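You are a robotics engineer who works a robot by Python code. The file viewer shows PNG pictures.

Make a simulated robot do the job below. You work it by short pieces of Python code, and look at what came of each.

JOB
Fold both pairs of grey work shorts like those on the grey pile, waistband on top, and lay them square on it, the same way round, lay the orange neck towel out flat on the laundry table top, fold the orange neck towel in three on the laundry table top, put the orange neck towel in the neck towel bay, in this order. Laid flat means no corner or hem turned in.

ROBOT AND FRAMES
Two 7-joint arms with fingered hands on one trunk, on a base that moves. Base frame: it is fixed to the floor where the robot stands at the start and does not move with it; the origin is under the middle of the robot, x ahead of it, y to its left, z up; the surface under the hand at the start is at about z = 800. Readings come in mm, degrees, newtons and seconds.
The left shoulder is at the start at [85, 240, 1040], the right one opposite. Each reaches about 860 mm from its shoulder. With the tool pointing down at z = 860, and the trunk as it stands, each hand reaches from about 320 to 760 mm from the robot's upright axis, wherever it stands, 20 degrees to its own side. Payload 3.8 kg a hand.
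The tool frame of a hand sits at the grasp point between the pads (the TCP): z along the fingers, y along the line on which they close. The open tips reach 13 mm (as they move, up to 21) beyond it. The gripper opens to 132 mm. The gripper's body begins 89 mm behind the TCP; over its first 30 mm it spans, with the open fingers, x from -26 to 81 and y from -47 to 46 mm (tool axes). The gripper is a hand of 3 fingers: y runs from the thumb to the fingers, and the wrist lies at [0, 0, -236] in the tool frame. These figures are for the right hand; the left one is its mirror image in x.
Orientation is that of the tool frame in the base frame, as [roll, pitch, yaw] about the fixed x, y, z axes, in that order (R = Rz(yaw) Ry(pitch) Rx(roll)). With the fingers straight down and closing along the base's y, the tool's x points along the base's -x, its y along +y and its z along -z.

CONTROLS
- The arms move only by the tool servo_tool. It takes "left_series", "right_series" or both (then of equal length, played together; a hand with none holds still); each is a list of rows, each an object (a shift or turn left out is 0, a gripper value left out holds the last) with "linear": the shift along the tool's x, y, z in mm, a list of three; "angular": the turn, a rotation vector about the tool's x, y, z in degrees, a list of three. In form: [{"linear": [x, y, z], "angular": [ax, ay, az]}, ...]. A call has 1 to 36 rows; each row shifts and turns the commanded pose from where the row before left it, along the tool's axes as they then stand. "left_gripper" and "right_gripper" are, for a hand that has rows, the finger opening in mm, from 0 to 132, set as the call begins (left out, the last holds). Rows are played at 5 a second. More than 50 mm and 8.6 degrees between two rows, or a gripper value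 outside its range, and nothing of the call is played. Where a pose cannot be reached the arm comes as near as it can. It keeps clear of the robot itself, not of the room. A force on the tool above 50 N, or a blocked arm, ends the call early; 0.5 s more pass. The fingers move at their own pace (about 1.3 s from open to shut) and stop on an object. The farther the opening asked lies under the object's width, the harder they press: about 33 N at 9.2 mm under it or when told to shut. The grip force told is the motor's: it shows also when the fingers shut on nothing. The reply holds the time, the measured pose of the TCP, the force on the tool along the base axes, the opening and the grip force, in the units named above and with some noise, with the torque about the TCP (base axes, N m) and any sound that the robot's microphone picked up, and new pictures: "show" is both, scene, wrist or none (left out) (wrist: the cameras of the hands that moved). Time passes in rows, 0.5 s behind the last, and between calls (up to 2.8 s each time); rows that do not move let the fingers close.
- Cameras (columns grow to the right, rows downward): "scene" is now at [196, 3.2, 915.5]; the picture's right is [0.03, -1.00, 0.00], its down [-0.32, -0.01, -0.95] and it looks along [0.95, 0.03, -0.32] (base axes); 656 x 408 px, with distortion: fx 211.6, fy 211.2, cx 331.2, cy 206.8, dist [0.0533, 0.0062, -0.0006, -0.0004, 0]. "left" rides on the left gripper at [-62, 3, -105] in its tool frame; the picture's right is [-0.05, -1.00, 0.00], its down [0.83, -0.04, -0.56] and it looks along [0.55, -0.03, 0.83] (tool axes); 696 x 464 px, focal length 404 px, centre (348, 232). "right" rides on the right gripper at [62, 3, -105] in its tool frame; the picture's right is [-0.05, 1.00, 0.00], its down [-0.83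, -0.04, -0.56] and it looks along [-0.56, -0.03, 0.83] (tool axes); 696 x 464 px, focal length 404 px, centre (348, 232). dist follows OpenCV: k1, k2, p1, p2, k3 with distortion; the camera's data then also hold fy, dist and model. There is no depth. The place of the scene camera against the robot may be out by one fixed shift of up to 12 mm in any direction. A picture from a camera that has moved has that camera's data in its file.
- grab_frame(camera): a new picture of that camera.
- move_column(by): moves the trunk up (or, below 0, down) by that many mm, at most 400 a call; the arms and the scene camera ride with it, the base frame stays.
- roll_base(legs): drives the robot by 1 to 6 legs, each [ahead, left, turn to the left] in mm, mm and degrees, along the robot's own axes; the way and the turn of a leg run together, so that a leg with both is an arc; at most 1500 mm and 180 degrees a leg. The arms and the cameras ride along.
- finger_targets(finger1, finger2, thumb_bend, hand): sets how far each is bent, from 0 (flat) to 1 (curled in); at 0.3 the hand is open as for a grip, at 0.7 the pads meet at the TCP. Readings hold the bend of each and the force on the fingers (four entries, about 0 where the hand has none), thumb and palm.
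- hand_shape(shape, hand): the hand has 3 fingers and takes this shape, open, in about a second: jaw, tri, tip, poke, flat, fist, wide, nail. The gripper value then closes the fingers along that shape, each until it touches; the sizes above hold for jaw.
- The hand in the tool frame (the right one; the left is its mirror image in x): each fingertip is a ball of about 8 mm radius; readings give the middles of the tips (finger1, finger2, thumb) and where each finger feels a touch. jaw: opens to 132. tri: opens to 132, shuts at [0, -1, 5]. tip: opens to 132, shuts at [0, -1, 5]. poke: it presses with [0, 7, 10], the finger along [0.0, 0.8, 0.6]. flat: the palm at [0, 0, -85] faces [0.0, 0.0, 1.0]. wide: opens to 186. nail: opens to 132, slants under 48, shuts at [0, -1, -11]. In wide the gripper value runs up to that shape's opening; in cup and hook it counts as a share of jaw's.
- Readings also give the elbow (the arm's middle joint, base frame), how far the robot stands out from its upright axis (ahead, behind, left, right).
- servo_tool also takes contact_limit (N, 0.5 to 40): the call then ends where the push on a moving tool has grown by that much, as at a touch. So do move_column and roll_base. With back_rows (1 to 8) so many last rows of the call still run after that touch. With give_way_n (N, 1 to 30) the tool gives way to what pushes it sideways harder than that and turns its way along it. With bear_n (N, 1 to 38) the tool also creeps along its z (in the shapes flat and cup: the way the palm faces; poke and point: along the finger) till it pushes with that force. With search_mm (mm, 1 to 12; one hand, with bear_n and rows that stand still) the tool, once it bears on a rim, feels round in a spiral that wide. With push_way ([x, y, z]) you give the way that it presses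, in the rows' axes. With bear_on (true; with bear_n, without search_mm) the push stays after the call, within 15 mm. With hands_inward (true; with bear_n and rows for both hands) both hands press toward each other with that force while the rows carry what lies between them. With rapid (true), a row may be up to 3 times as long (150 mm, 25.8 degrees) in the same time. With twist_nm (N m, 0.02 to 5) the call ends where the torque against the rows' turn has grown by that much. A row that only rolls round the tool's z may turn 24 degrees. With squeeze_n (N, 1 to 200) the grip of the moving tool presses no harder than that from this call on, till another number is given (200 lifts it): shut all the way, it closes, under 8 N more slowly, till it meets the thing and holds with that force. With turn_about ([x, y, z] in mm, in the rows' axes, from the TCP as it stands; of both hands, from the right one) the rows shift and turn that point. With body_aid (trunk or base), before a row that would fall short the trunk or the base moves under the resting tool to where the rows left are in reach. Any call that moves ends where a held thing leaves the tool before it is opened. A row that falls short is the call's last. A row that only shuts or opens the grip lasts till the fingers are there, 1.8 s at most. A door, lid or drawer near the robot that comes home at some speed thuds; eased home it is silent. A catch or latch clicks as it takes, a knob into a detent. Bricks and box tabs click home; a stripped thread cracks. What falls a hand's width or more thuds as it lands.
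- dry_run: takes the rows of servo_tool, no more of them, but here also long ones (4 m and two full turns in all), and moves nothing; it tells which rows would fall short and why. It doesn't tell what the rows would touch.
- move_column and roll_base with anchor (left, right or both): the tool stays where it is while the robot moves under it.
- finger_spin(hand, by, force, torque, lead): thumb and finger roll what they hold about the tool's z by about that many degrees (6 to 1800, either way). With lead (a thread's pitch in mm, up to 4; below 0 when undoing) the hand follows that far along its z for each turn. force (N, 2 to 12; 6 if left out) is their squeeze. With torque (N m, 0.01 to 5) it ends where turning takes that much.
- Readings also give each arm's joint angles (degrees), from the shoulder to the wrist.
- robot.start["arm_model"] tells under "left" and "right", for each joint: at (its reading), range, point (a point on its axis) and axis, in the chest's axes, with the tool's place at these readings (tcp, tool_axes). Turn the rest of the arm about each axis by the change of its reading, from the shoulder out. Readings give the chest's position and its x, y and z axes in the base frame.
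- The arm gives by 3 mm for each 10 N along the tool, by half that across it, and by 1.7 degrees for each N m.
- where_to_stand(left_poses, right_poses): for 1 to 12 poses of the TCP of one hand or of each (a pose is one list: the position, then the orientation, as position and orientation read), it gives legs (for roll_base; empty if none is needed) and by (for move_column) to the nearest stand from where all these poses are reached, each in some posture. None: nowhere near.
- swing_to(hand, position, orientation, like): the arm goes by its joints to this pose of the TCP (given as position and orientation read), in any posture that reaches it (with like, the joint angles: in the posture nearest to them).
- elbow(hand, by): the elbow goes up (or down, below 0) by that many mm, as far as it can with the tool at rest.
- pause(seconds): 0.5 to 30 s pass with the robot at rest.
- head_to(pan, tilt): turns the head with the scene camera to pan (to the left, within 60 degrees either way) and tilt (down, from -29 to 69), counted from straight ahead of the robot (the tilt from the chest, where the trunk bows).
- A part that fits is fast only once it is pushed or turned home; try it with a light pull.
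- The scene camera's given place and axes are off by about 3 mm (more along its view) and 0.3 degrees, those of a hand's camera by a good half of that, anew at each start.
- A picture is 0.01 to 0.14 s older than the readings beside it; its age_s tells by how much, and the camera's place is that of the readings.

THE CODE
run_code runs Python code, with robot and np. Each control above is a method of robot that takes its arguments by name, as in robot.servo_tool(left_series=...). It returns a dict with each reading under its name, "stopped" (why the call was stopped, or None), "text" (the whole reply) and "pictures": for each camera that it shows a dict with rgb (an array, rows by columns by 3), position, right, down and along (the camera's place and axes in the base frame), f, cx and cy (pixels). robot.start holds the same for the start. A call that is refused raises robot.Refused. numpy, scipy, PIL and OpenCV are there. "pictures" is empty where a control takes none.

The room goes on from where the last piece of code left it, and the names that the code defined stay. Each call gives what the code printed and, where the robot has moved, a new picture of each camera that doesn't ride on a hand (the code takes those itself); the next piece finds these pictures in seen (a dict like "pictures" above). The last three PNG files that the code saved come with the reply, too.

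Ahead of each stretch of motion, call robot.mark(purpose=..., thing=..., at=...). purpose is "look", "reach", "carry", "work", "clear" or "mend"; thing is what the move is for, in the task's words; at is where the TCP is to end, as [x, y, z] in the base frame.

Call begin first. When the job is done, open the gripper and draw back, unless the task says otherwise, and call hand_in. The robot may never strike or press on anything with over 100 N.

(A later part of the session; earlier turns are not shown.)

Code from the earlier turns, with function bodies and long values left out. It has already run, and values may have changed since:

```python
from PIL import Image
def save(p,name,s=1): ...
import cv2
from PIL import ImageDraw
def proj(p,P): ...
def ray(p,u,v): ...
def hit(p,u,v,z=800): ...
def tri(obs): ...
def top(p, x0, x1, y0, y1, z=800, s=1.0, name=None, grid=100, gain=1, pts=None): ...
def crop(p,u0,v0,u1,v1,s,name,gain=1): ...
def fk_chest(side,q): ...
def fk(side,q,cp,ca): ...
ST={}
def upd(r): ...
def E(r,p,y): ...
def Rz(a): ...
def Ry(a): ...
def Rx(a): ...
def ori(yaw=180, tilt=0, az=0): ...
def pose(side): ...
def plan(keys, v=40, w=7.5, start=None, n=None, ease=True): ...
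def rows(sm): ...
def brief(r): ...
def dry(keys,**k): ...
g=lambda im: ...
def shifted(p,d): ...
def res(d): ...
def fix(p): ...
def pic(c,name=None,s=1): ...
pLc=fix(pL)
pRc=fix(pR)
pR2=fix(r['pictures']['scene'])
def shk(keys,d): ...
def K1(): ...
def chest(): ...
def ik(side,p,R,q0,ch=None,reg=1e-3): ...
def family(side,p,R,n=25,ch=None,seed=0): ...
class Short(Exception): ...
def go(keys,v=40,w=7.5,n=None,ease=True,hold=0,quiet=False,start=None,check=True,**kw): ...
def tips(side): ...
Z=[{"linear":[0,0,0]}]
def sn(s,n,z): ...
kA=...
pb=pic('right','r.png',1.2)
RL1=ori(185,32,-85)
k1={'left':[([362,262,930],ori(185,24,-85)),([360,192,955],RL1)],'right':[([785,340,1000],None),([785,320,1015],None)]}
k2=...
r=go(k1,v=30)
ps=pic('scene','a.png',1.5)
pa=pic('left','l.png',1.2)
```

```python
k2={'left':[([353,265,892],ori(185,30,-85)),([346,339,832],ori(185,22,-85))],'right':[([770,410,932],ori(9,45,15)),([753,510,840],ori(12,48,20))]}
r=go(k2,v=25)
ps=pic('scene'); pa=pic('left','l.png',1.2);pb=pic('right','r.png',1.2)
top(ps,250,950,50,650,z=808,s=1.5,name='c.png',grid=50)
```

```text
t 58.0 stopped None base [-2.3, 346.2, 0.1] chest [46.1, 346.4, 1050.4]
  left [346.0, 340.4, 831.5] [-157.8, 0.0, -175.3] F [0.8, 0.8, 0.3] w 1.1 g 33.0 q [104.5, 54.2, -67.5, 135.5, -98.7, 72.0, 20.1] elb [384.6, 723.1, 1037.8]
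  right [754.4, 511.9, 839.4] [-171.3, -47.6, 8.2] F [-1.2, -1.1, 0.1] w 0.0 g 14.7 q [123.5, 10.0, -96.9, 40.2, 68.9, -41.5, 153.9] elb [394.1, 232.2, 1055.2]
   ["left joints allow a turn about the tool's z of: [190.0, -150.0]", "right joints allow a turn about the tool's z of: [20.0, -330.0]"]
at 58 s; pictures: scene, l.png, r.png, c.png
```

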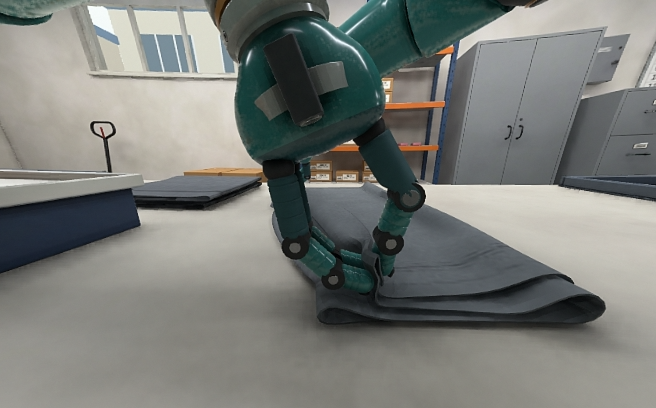

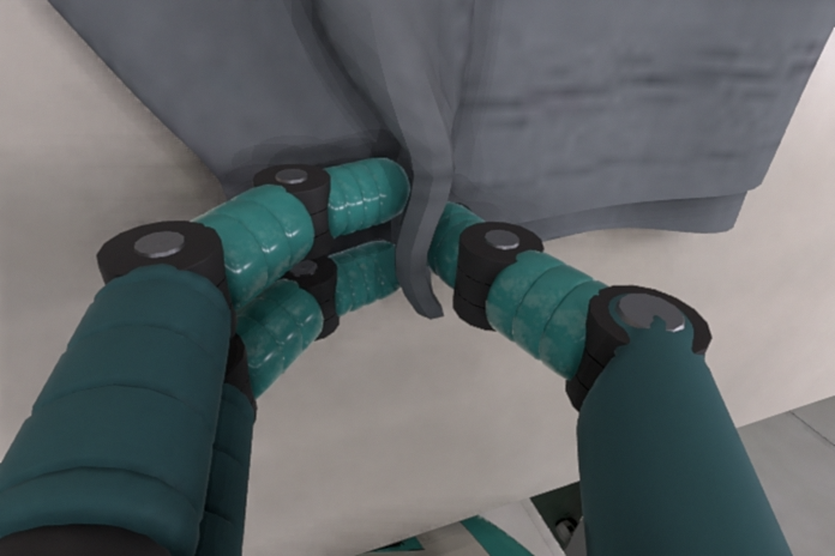

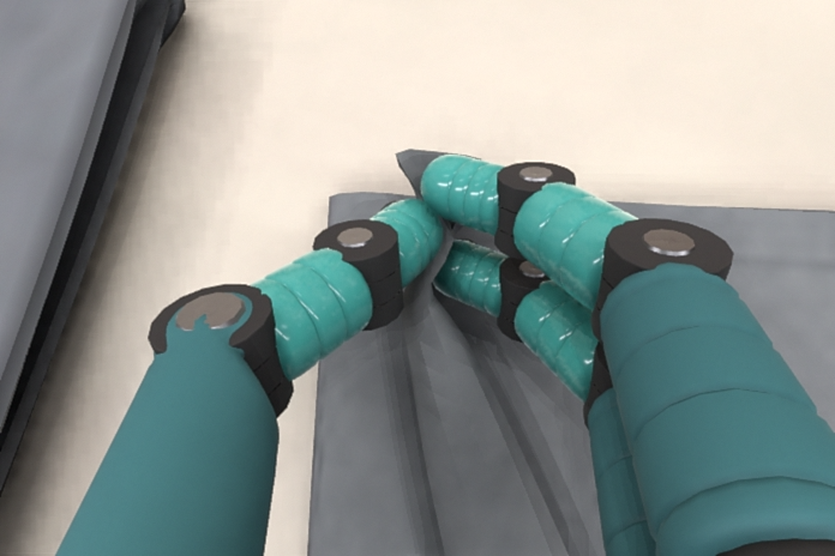

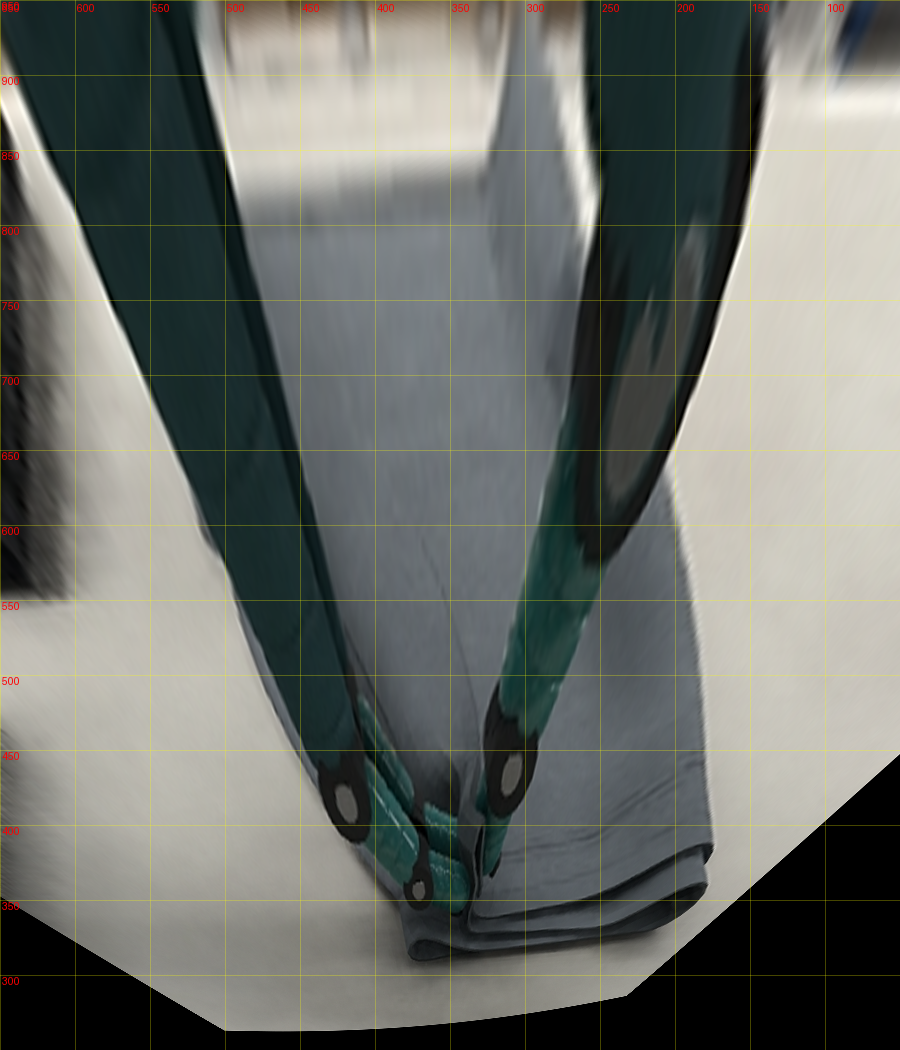

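```python
robot.mark(purpose="clear", thing="first pair of grey work shorts", at=[700,400,1000])
r=go({'left':[([346,341,836],None),([350,350,880],None),([450,480,1000],ori(185,30,-20))],'right':[([753,511,843],None),([745,505,890],None),([720,380,1030],ori(6,45,8))]},v=25,left_gripper=70,right_gripper=70)
ps=pic('scene'); pa=pic('left','l.png',1.2);pb=pic('right','r.png',1.5)
top(ps,250,950,50,650,z=812,s=1.5,name='c.png',grid=50)
```

```text
t 61.0 stopped None base [-2.3, 346.2, 0.1] chest [46.1, 346.6, 1050.4]
  left [452.7, 478.1, 1000.7] [-166.4, 26.9, -171.6] F [-0.1, 0.1, -0.2] w 69.7 g 0.0 q [120.0, 78.3, -55.2, 134.5, -89.0, 87.6, 1.6] elb [307.9, 809.3, 1142.6]
  right [718.3, 380.6, 1030.7] [-178.0, -45.2, 5.2] F [-0.1, -0.5, -0.2] w 69.6 g 0.1 q [141.8, 37.5, -94.0, 71.9, 77.6, -63.2, 156.1] elb [385.6, 108.4, 1198.9]
   ["left joints allow a turn about the tool's z of: [170.0, -170.0]", "right joints allow a turn about the tool's z of: [20.0, -320.0]"]
at 61 s; pictures: scene, l.png, r.png, c.png
```

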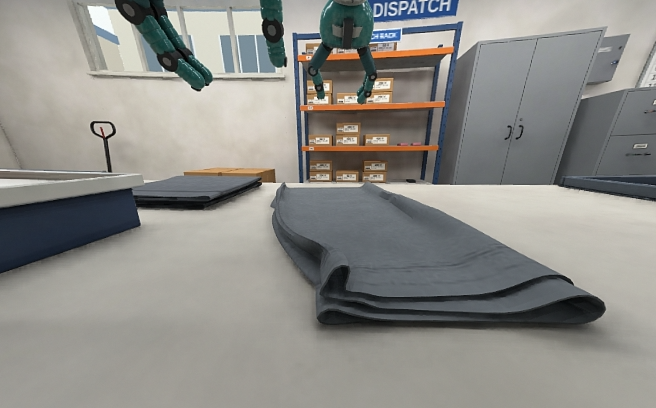

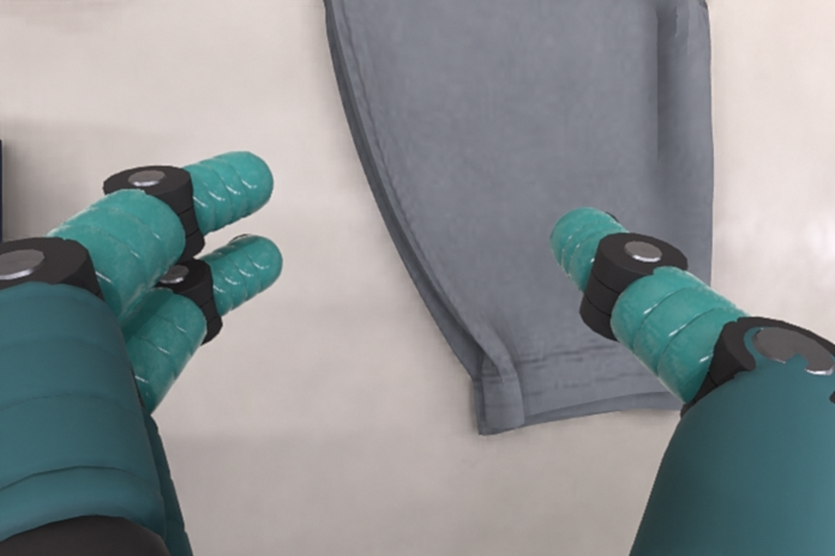

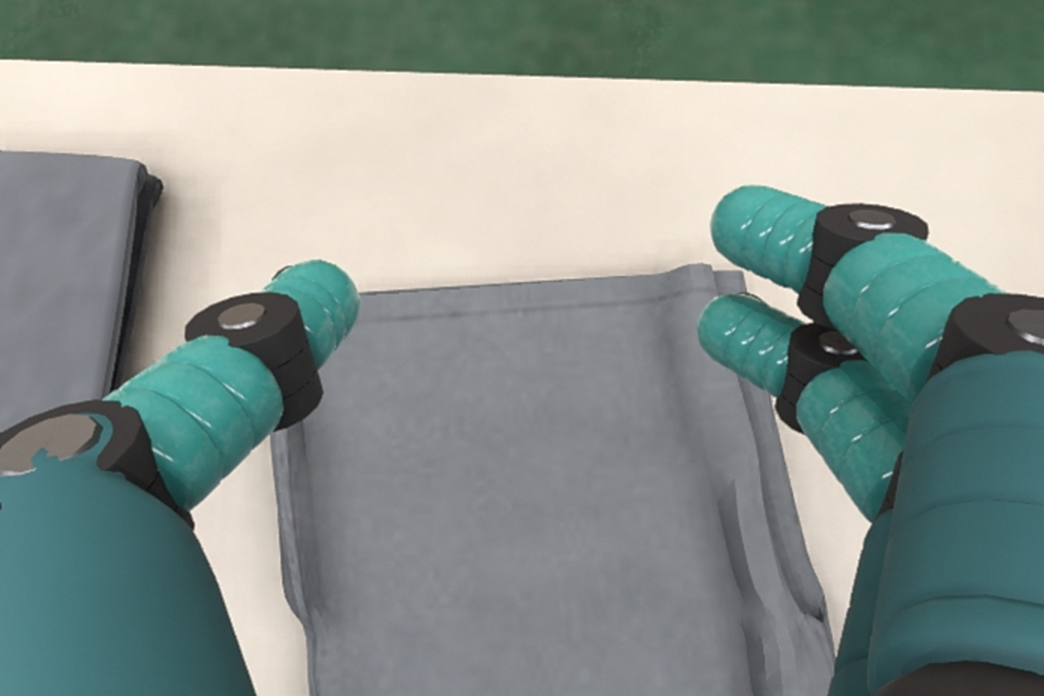

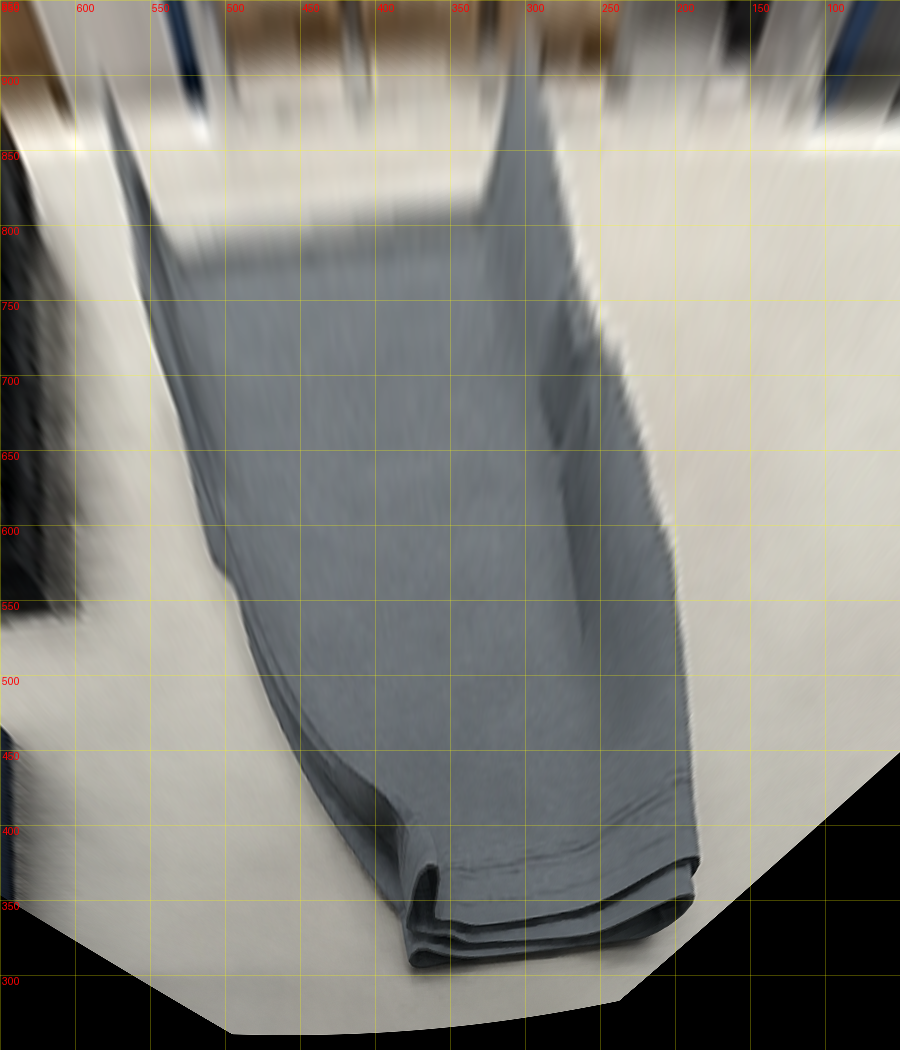

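```python
top(pa,280,880,130,630,z=812,s=2,name='a.png',grid=50,gain=1.2)
top(pb,280,880,130,630,z=812,s=2,name='b.png',grid=50,gain=1.2)
crop(ps,250,170,630,340,3.5,'c.png',1.6)
```

```text
at 61 s; pictures: a.png, b.png, c.png
```

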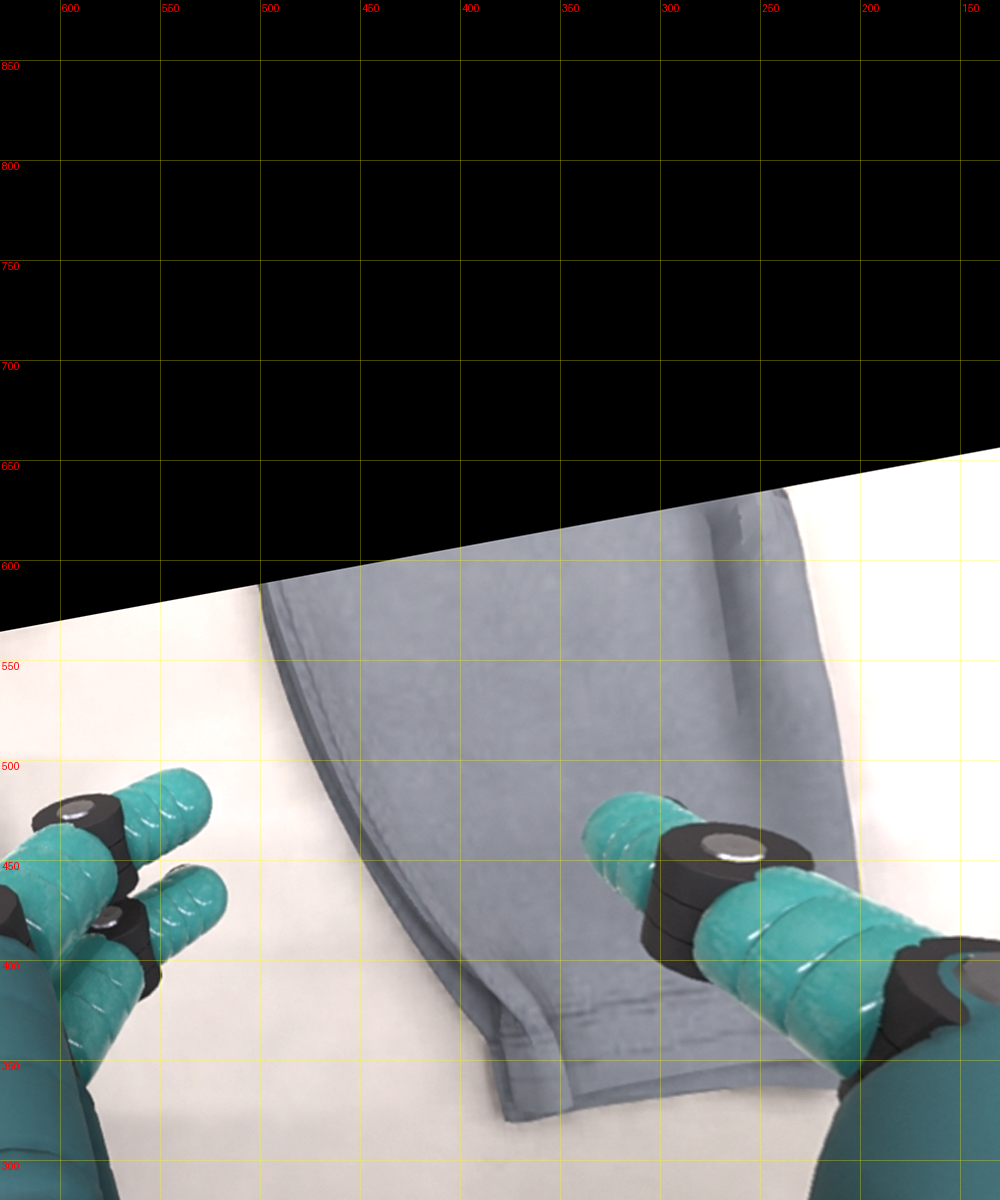

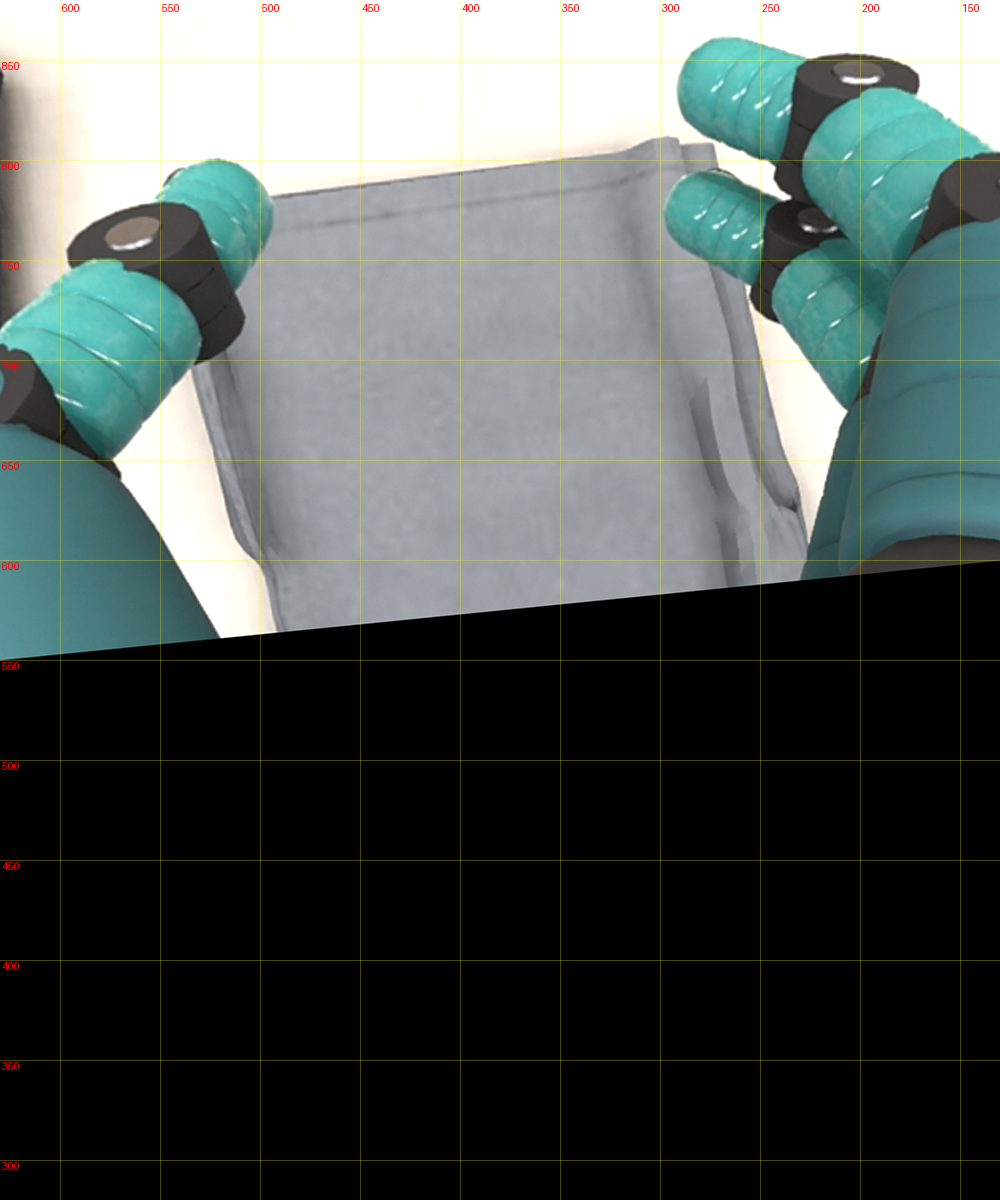

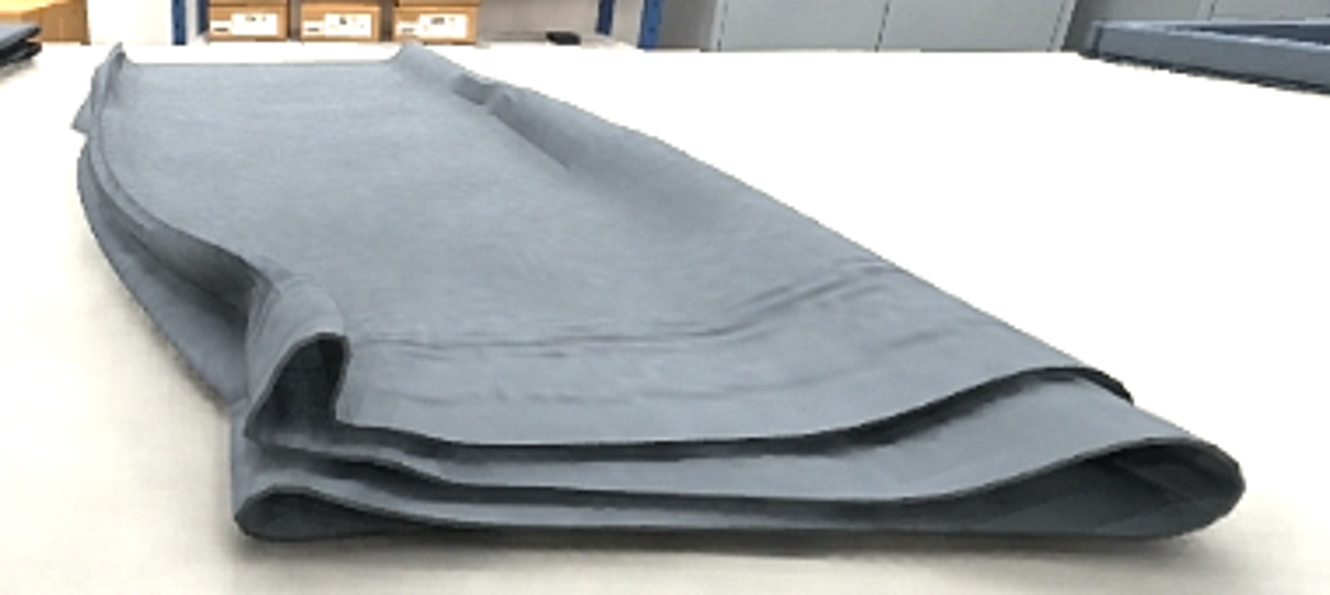

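```python
robot.mark(purpose="reach", thing="first pair of grey work shorts", at=[593,364,820])
RLm=ori(276.5,1,186.5); RRm=ori(96.5,1,6.5)
k={'left':[([560,480,930],ori(255,6,0)),([581,468,850],RLm)],'right':[([630,280,950],ori(75,10,5)),([605,258,850],RRm)]}
r=go(k)
print(tips('left'),tips('right'))
pa=pic('left','l.png',1.2);pb=pic('right','r.png',1.2)
```

```text
t 64.5 stopped None base [-2.3, 346.2, 0.1] chest [46.1, 346.6, 1050.5]
  left [579.6, 468.3, 850.1] [179.1, 0.1, -83.7] F [-0.5, 0.0, 0.0] w 69.7 g 0.0 q [112.7, 51.6, -70.9, 82.8, -87.1, 93.5, 62.7] elb [396.0, 697.0, 1067.8]
  right [605.0, 258.2, 849.1] [179.3, 0.0, 96.2] F [1.1, -0.7, 0.3] w 69.6 g 0.0 q [124.7, 46.6, -89.9, 74.4, 103.3, -82.2, 47.1] elb [402.0, 36.6, 1114.8]
   ["left joints allow a turn about the tool's z of: [230.0, -110.0]", "right joints allow a turn about the tool's z of: [130.0, -220.0]"]
[[535.2 475.5 846.1]
 [538.3 451.2 846.1]
 [623.4 472.3 845.5]] [[646.4 275.  844.3]
 [647.8 251.1 844.7]
 [561.5 253.6 845.5]]
at 64 s; pictures: scene, l.png, r.png
```

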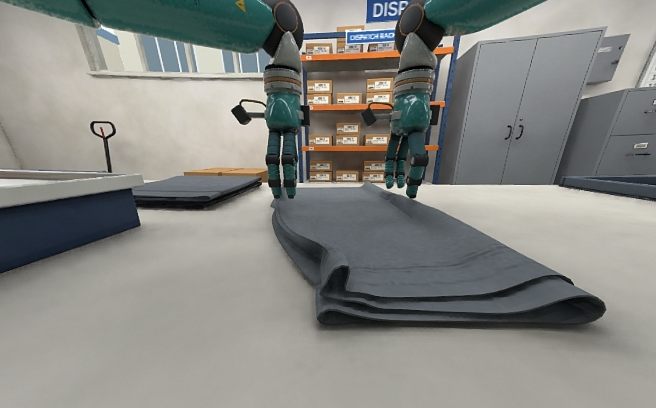

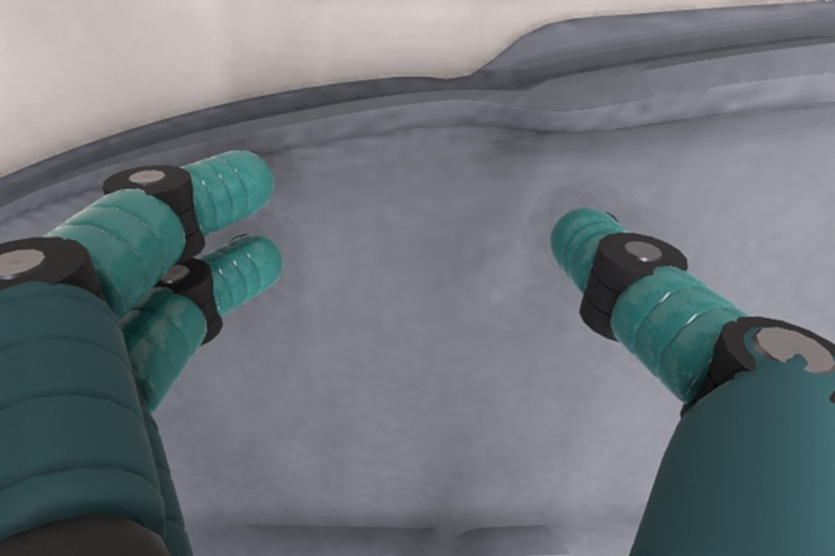

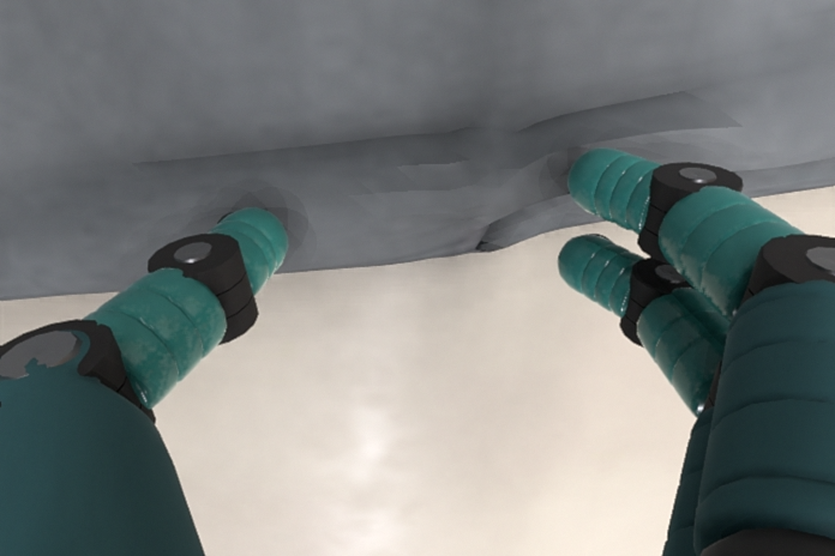

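```python
r=go({'left':[([581,461,838],RLm),([581,461,824],RLm)],'right':[([604,269,840],RRm),([604,269,824],RRm)]},v=10,quiet=True)
r=upd(robot.servo_tool(left_series=Z*5,right_series=Z*5,bear_n=9)); brief(r)
print(tips('left'),tips('right'),r['left_finger forces'],r['right_finger forces'],r['left_torque'],r['right_torque'])
pa=pic('left','l.png',1.2);pb=pic('right','r.png',1.2)
```

```text
t 67.4 stopped None base [-2.3, 346.2, 0.1] chest [45.6, 347.3, 1050.1]
  left [580.3, 460.0, 817.4] [179.1, 0.0, -83.3] F [0.2, 2.4, 10.4] w 69.7 g 0.1 q [110.9, 49.9, -73.4, 82.1, -88.5, 89.6, 63.4] elb [395.6, 695.3, 1059.9]
  right [602.4, 269.8, 816.7] [179.1, 0.0, 96.8] F [0.2, -0.5, 9.9] w 70.1 g 0.1 q [121.8, 44.3, -90.1, 74.0, 101.0, -79.6, 48.0] elb [408.4, 45.7, 1095.8]
   ["left joints allow a turn about the tool's z of: [230.0, -110.0]", "right joints allow a turn about the tool's z of: [120.0, -220.0]"]
[[535.8 466.9 813.4]
 [539.1 442.6 813.4]
 [624.  464.3 812.8]] [[643.9 287.4 812. ]
 [645.3 263.1 812.5]
 [558.9 264.7 812.9]] [0.1, 0.0, 0.1, 0.0, 0.1, 0.1] [0.1, 0.1, 0.0, 0.1, 0.1, 0.0] [0.01, 0.09, 0.02] [-0.02, 0.19, 0.05]
at 67 s; pictures: scene, l.png, r.png
```

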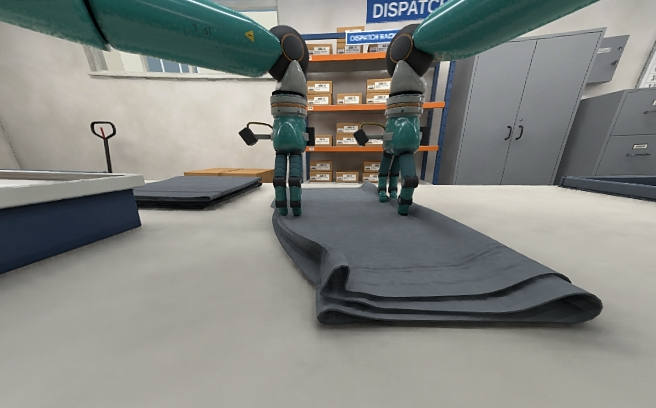

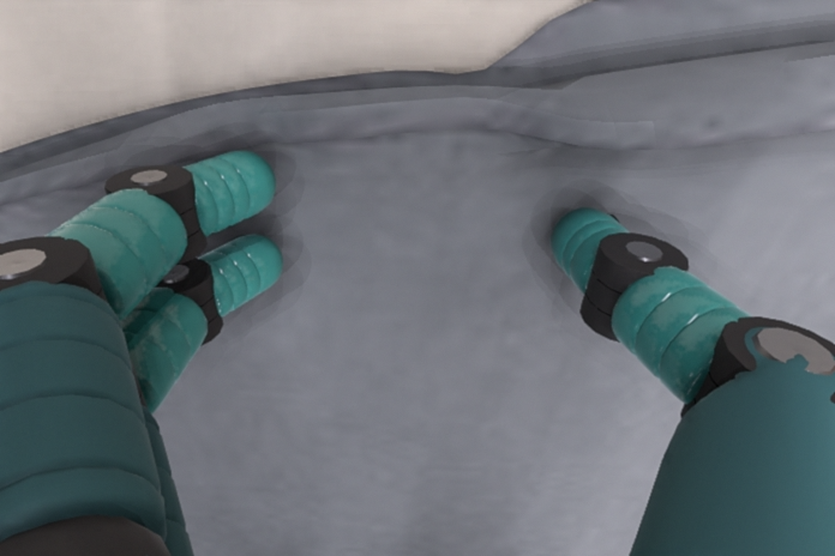

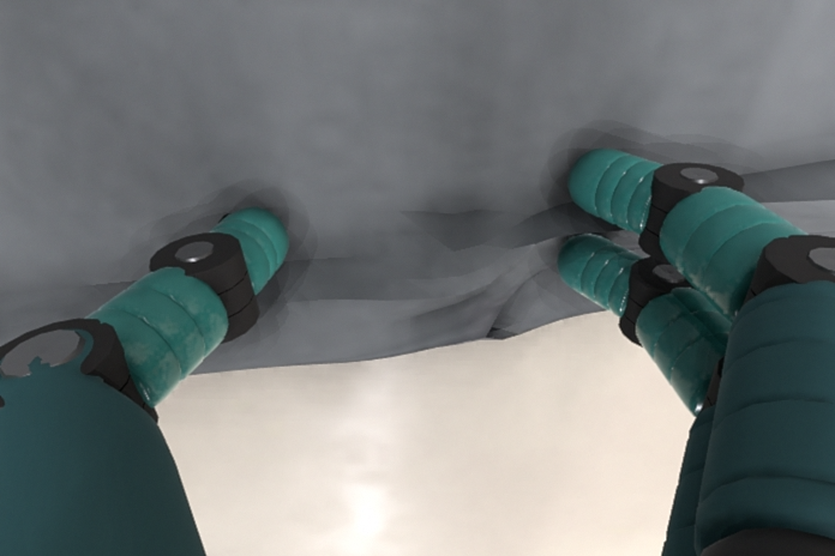

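```python
robot.mark(purpose="work", thing="first pair of grey work shorts", at=[593,364,1110])
r=upd(robot.servo_tool(left_series=Z*12,right_series=Z*12,bear_n=9,left_gripper=0,right_gripper=0,squeeze_n=7)); brief(r)
print(tips('left'),tips('right'),r['left_torque'],r['right_torque'])
pa=pic('left','l.png',1.4);pb=pic('right','r.png',1.4)
```

```text
t 70.3 stopped None base [-2.3, 346.2, 0.1] chest [45.6, 347.2, 1050.0]
  left [580.3, 459.9, 818.2] [179.3, -0.1, -83.3] F [-0.5, -0.4, 9.3] w 15.3 g 0.1 q [110.9, 49.9, -73.3, 82.0, -88.5, 89.6, 63.3] elb [396.6, 694.1, 1055.5]
  right [602.4, 270.2, 816.7] [179.2, -0.1, 96.7] F [1.3, 1.5, 9.5] w 32.1 g 0.1 q [121.8, 44.3, -90.0, 73.9, 101.1, -79.6, 48.1] elb [408.4, 45.7, 1095.8]
   ["left joints allow a turn about the tool's z of: [230.0, -110.0]", "right joints allow a turn about the tool's z of: [120.0, -220.0]"]
[[562.9 469.7 811.7]
 [562.6 445.9 814. ]
 [596.8 461.5 813.6]] [[616.  283.7 811.1]
 [613.  259.1 812.4]
 [566.9 265.6 812.7]] [-0.01, 0.1, -0.02] [-0.02, 0.17, -0.05]
at 71 s; pictures: scene, l.png, r.png
```

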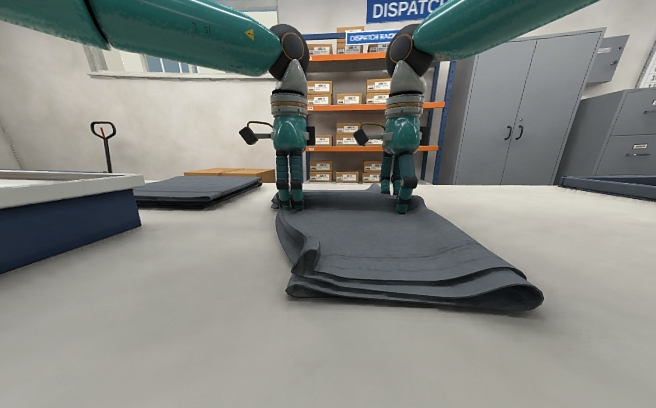

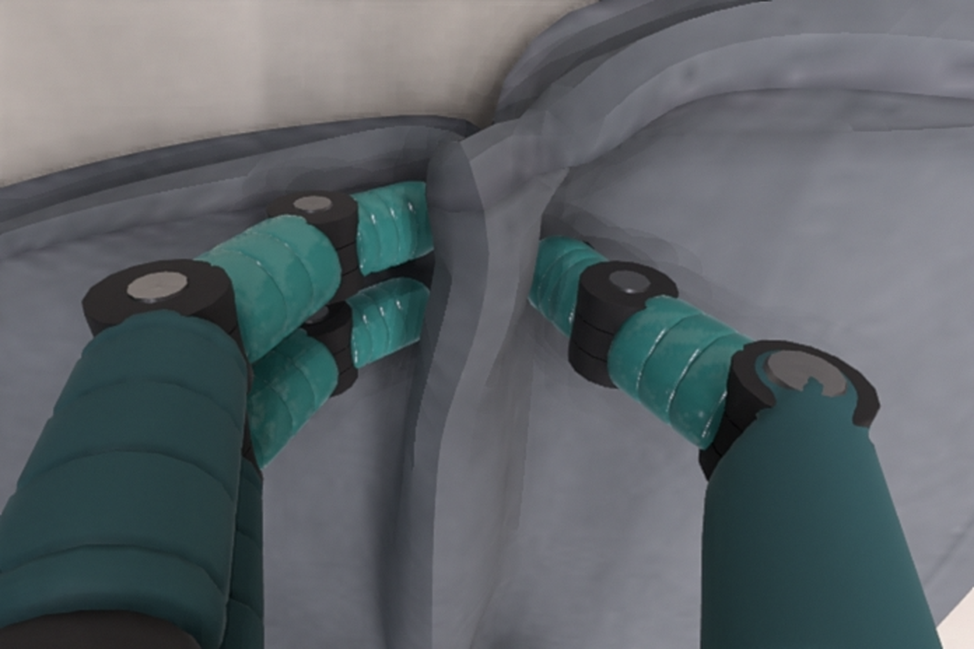

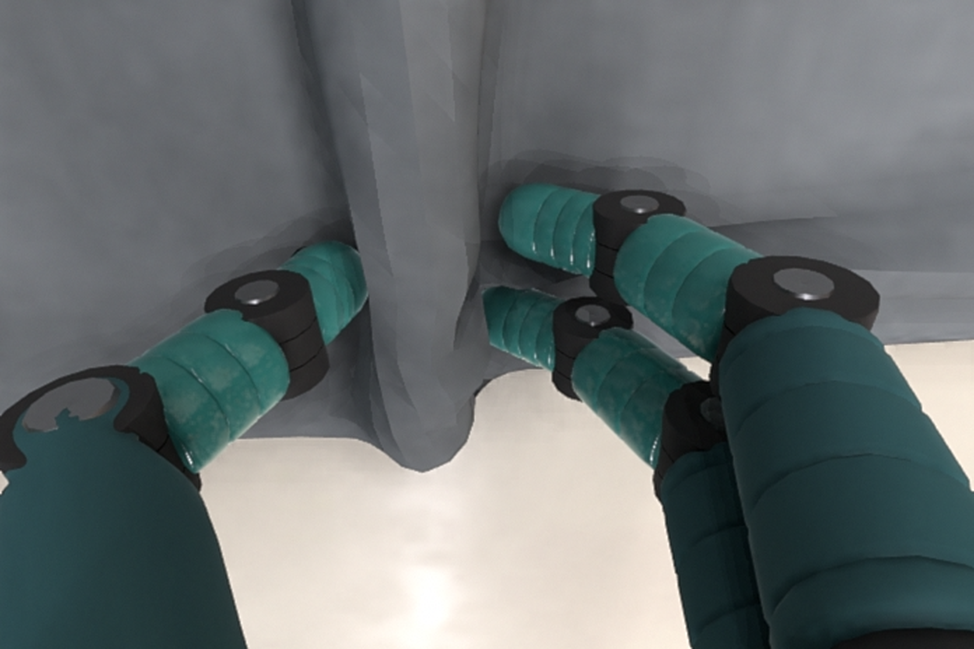

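```python
r=upd(robot.servo_tool(left_series=Z*6,right_series=Z*6,bear_n=6,left_gripper=0,right_gripper=0,squeeze_n=200)); brief(r)
print(tips('left'),tips('right'))
pl_,Rl=pose('left');pr_,Rr=pose('right')
r=go({'left':[(pl_+[0,0,70],Rl)],'right':[(pr_+[0,0,70],Rr)]},v=15)
print(tips('left'),tips('right'))
pa=pic('left','l.png',1.4);pb=pic('right','r.png',1.4)
```

```text
t 73.4 stopped None base [-2.3, 346.2, 0.1] chest [45.8, 347.3, 1050.0]
  left [580.1, 459.6, 817.7] [179.1, -0.1, -83.4] F [-0.1, -0.8, 5.3] w 6.6 g 32.3 q [110.9, 49.9, -73.3, 82.1, -88.5, 89.6, 63.3] elb [397.4, 694.2, 1058.9]
  right [603.2, 269.5, 818.5] [179.1, -0.1, 96.7] F [-0.1, 2.1, 6.2] w 13.4 g 32.8 q [121.9, 44.2, -89.9, 73.9, 101.0, -79.7, 48.2] elb [407.2, 44.2, 1097.8]
   ["left joints allow a turn about the tool's z of: [230.0, -110.0]", "right joints allow a turn about the tool's z of: [120.0, -220.0]"]
[[576.6 471.5 814. ]
 [578.8 447.9 813.4]
 [597.  462.  814.6]] [[598.3 280.5 815.7]
 [600.4 257.1 815.7]
 [577.3 266.4 817.2]]
t 75.3 stopped None base [-2.3, 346.2, 0.1] chest [46.3, 347.9, 1049.6]
  left [581.8, 460.2, 884.9] [179.0, -0.1, -83.4] F [0.3, -1.9, -0.9] w 6.5 g 33.2 q [116.5, 51.1, -70.6, 80.8, -84.5, 96.1, 62.8] elb [397.0, 691.7, 1089.6]
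  right [604.7, 269.6, 885.0] [179.1, 0.0, 96.7] F [-0.2, 2.0, -0.2] w 12.1 g 33.1 q [126.7, 45.6, -86.5, 72.9, 103.5, -86.8, 47.4] elb [401.5, 46.4, 1128.6]
   ["left joints allow a turn about the tool's z of: [230.0, -110.0]", "right joints allow a turn about the tool's z of: [130.0, -220.0]"]
[[578.2 472.1 881.2]
 [580.5 448.5 880.6]
 [598.7 462.6 881.8]] [[599.8 280.6 882.1]
 [601.9 257.2 882.2]
 [580.2 266.9 882.7]]
at 75 s; pictures: scene, l.png, r.png
```

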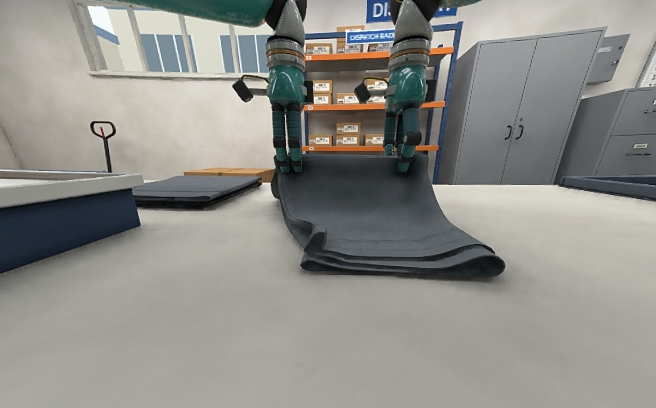

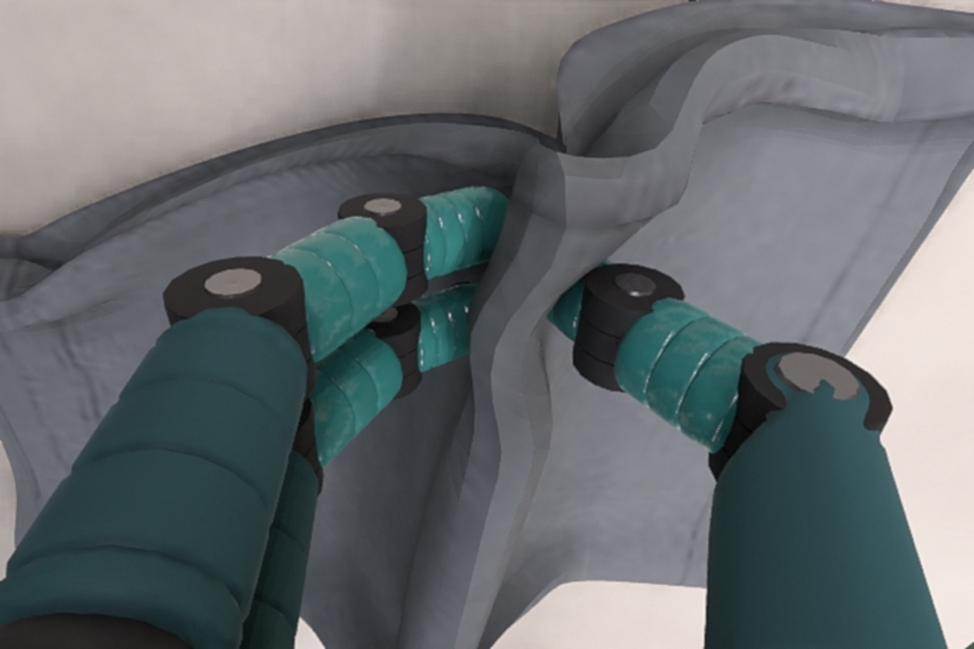

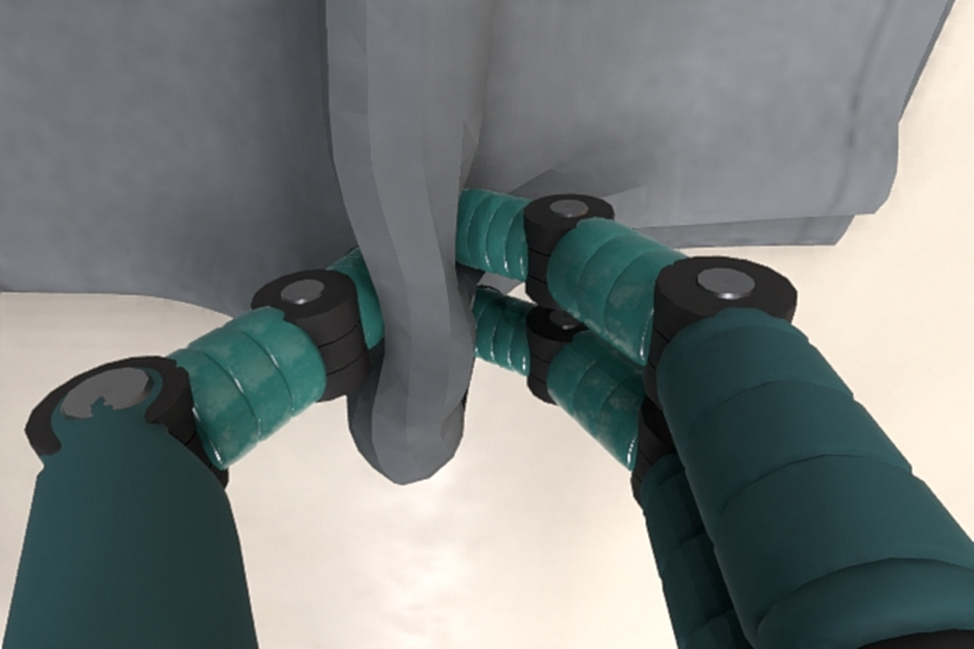

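```python
def azview(p,az0,az1,el0,el1,s,name):
    az=np.radians(np.linspace(az0,az1,int(abs(az1-az0)*s)));el=np.radians(np.linspace(el1,el0,int((el1-el0)*s)))
    EL,AZ=np.meshgrid(el,az,indexing='ij')
    D=np.stack([np.cos(EL)*np.cos(AZ),np.cos(EL)*np.sin(AZ),np.sin(EL)],-1)
    uv=proj(p,p['position']+1000*D).astype(np.float32)
    I=Image.fromarray(cv2.remap(p['rgb'],uv[...,0],uv[...,1],cv2.INTER_CUBIC));d=ImageDraw.Draw(I,'RGBA')
    for a in range(int(min(az0,az1)),int(max(az0,az1))+1,5):
        x=abs(a-az0)*s;d.line([(x,0),(x,I.height)],fill=(255,255,0,80));d.text((x+2,2),str(a),fill=(255,0,0,255))
    for e in range(el0,el1+1,5):
        y=(el1-e)*s;d.line([(0,y),(I.width,y)],fill=(255,255,0,80));d.text((2,y),str(e),fill=(255,0,0,255))
    I.save(name)
azview(pLc,110,60,-40,15,16,'a.png');azview(pRc,-60,-110,-45,15,16,'b.png');azview(pR2,-60,-110,-45,15,16,'c.png')
print(pLc['position'],pRc['position'],pR2['position'])
```

```text
[ 183.83003045   74.96638463 1062.58433166] [ 183.93003045  -70.43361537 1062.58433166] [ 183.82624524 -194.72885387 1063.18433166]
at 75 s; pictures: a.png, b.png, c.png
```

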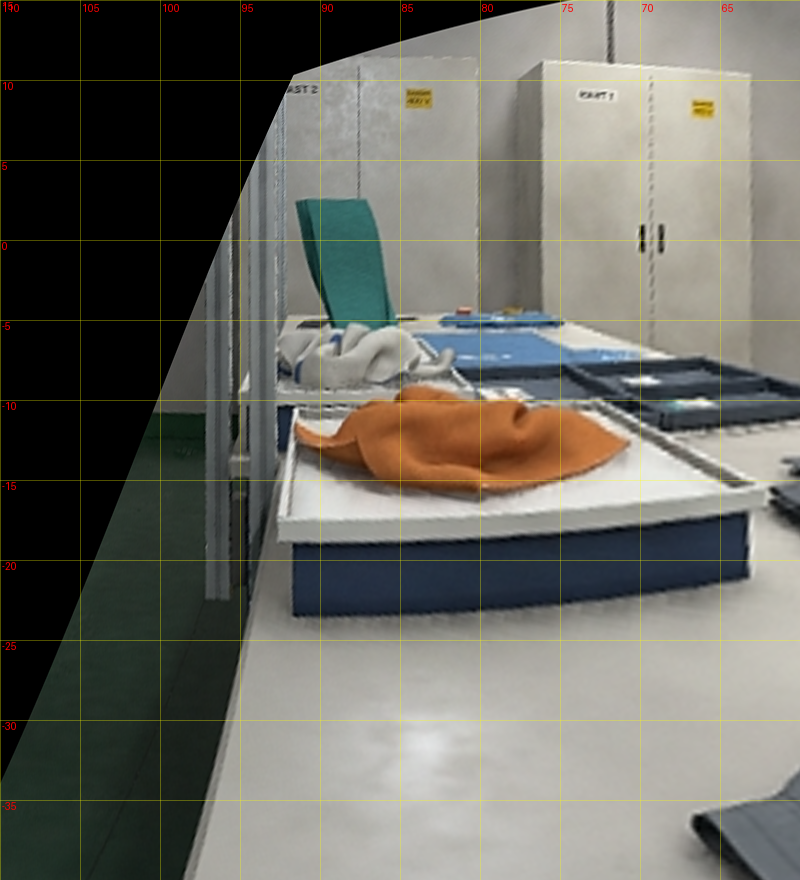

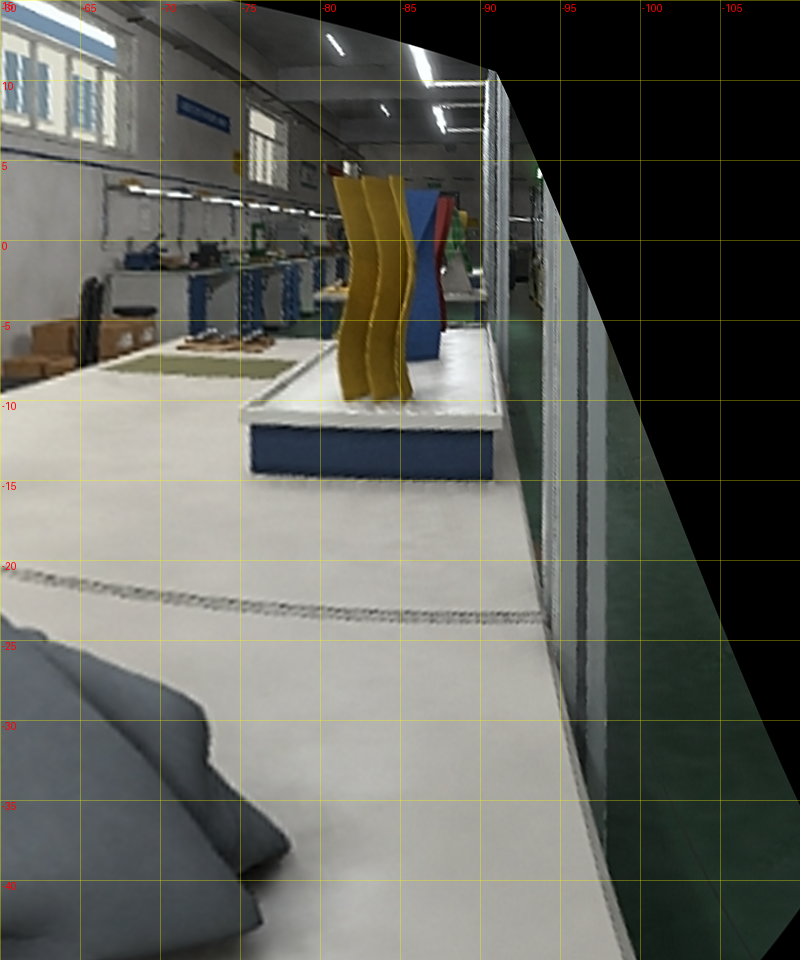

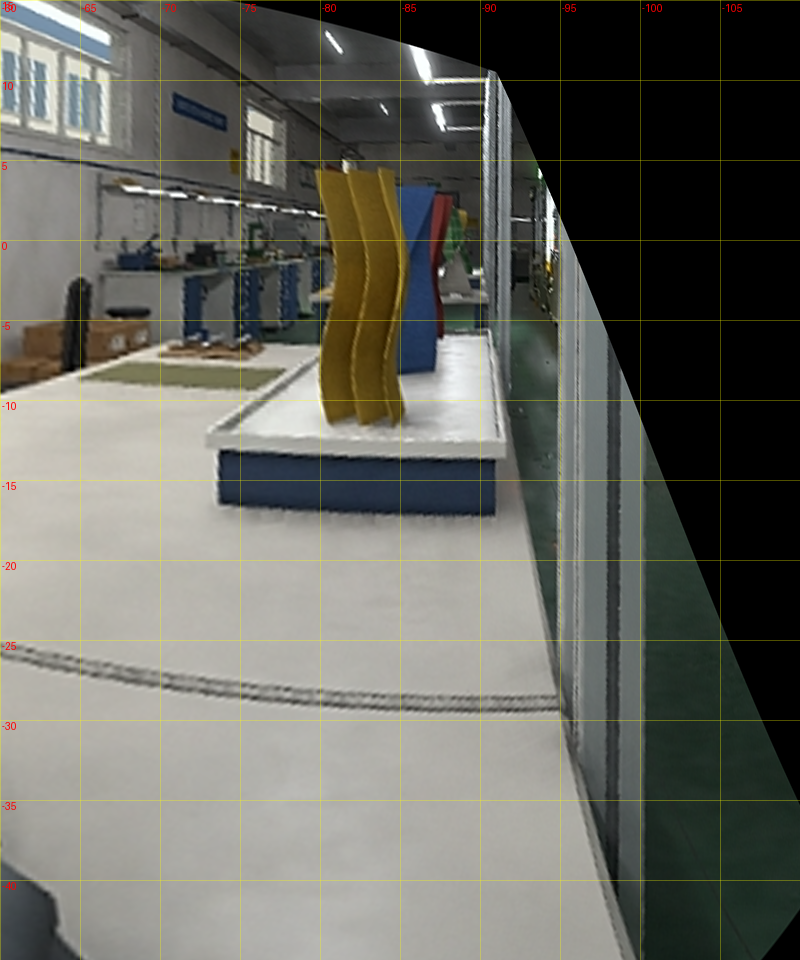

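```python
def postclear(side,q=None,dy=0):
    _,_,pts=fk(side,q if q is not None else ST[side+'_joint angles'],*chest()); pts=pts+[0,dy,0]
    P=np.concatenate([np.linspace(pts[i],pts[i+1],12) for i in range(6)])
    lo,hi=((105,1062),(140,1145)) if side=='left' else ((105,-685),(140,-596))
    return np.min(np.linalg.norm(P[:,:2]-np.clip(P[:,:2],lo,hi),axis=1))
OFF={'right':np.array([0,-13,2.]),'left':np.array([0,-8,3.5])}
def at(side,P,R): return (np.array(P,float)-R.apply(OFF[side]),R)
def both(x,z,tilt,yc,half=96,yaw=0.7):
    c=np.array([x,yc]);n=np.array([-np.sin(np.radians(yaw)),np.cos(np.radians(yaw))])
    return {'left':at('left',list(c+half*n)+[z],ori(270+yaw,tilt,yaw)),'right':at('right',list(c-half*n)+[z],ori(90+yaw,tilt,yaw))}
def seq(*a): return {s:[x[s] for x in a] for s in a[0]}
dy=356
kl=seq(both(589,990,10,375),both(585,1100,25,774.5-dy))
kp=seq(both(570,1060,25,774.5-dy),both(660,975,28,774.5-dy),both(755,885,30,774.5-dy),both(790,868,32,774.5-dy))
dry({s:kl[s]+kp[s] for s in kl})
robot.mark(purpose="carry", thing="first pair of grey work shorts", at=[790,775,870])
r=go(kl,v=30)
print(postclear('left',dy=dy))
pa=pic('left','l.png',1.2);pb=pic('right','r.png',1.2)
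```

```text
16 rows; every row is in reach
left fingertips at the last pose, as now bent (base frame): [[780.0, 527.0, 861.0], [779.0, 503.0, 861.0], [795.0, 515.0, 872.0]]
right fingertips at the last pose, as now bent (base frame): [[799.0, 334.0, 872.0], [799.0, 310.0, 872.0], [781.0, 322.0, 862.0]]
t 77.7 stopped None base [-2.3, 346.2, 0.1] chest [46.2, 348.1, 1049.8]
  left [574.4, 515.6, 1100.2] [-155.4, -0.1, -89.6] F [-0.4, -1.4, -0.5] w 6.4 g 33.1 q [132.6, 66.3, -61.5, 94.8, -89.3, 102.7, 59.1] elb [341.9, 749.2, 1180.9]
  right [595.9, 322.1, 1107.8] [155.2, -0.1, 90.7] F [-0.5, 1.5, -2.2] w 11.7 g 33.1 q [149.0, 46.1, -82.7, 77.4, 98.2, -91.8, 63.1] elb [359.5, 66.2, 1241.7]
   ["left joints allow a turn about the tool's z of: [230.0, -110.0]", "right joints allow a turn about the tool's z of: [110.0, -230.0]"]
70.29876289919396
at 78 s; pictures: scene, l.png, r.png
```

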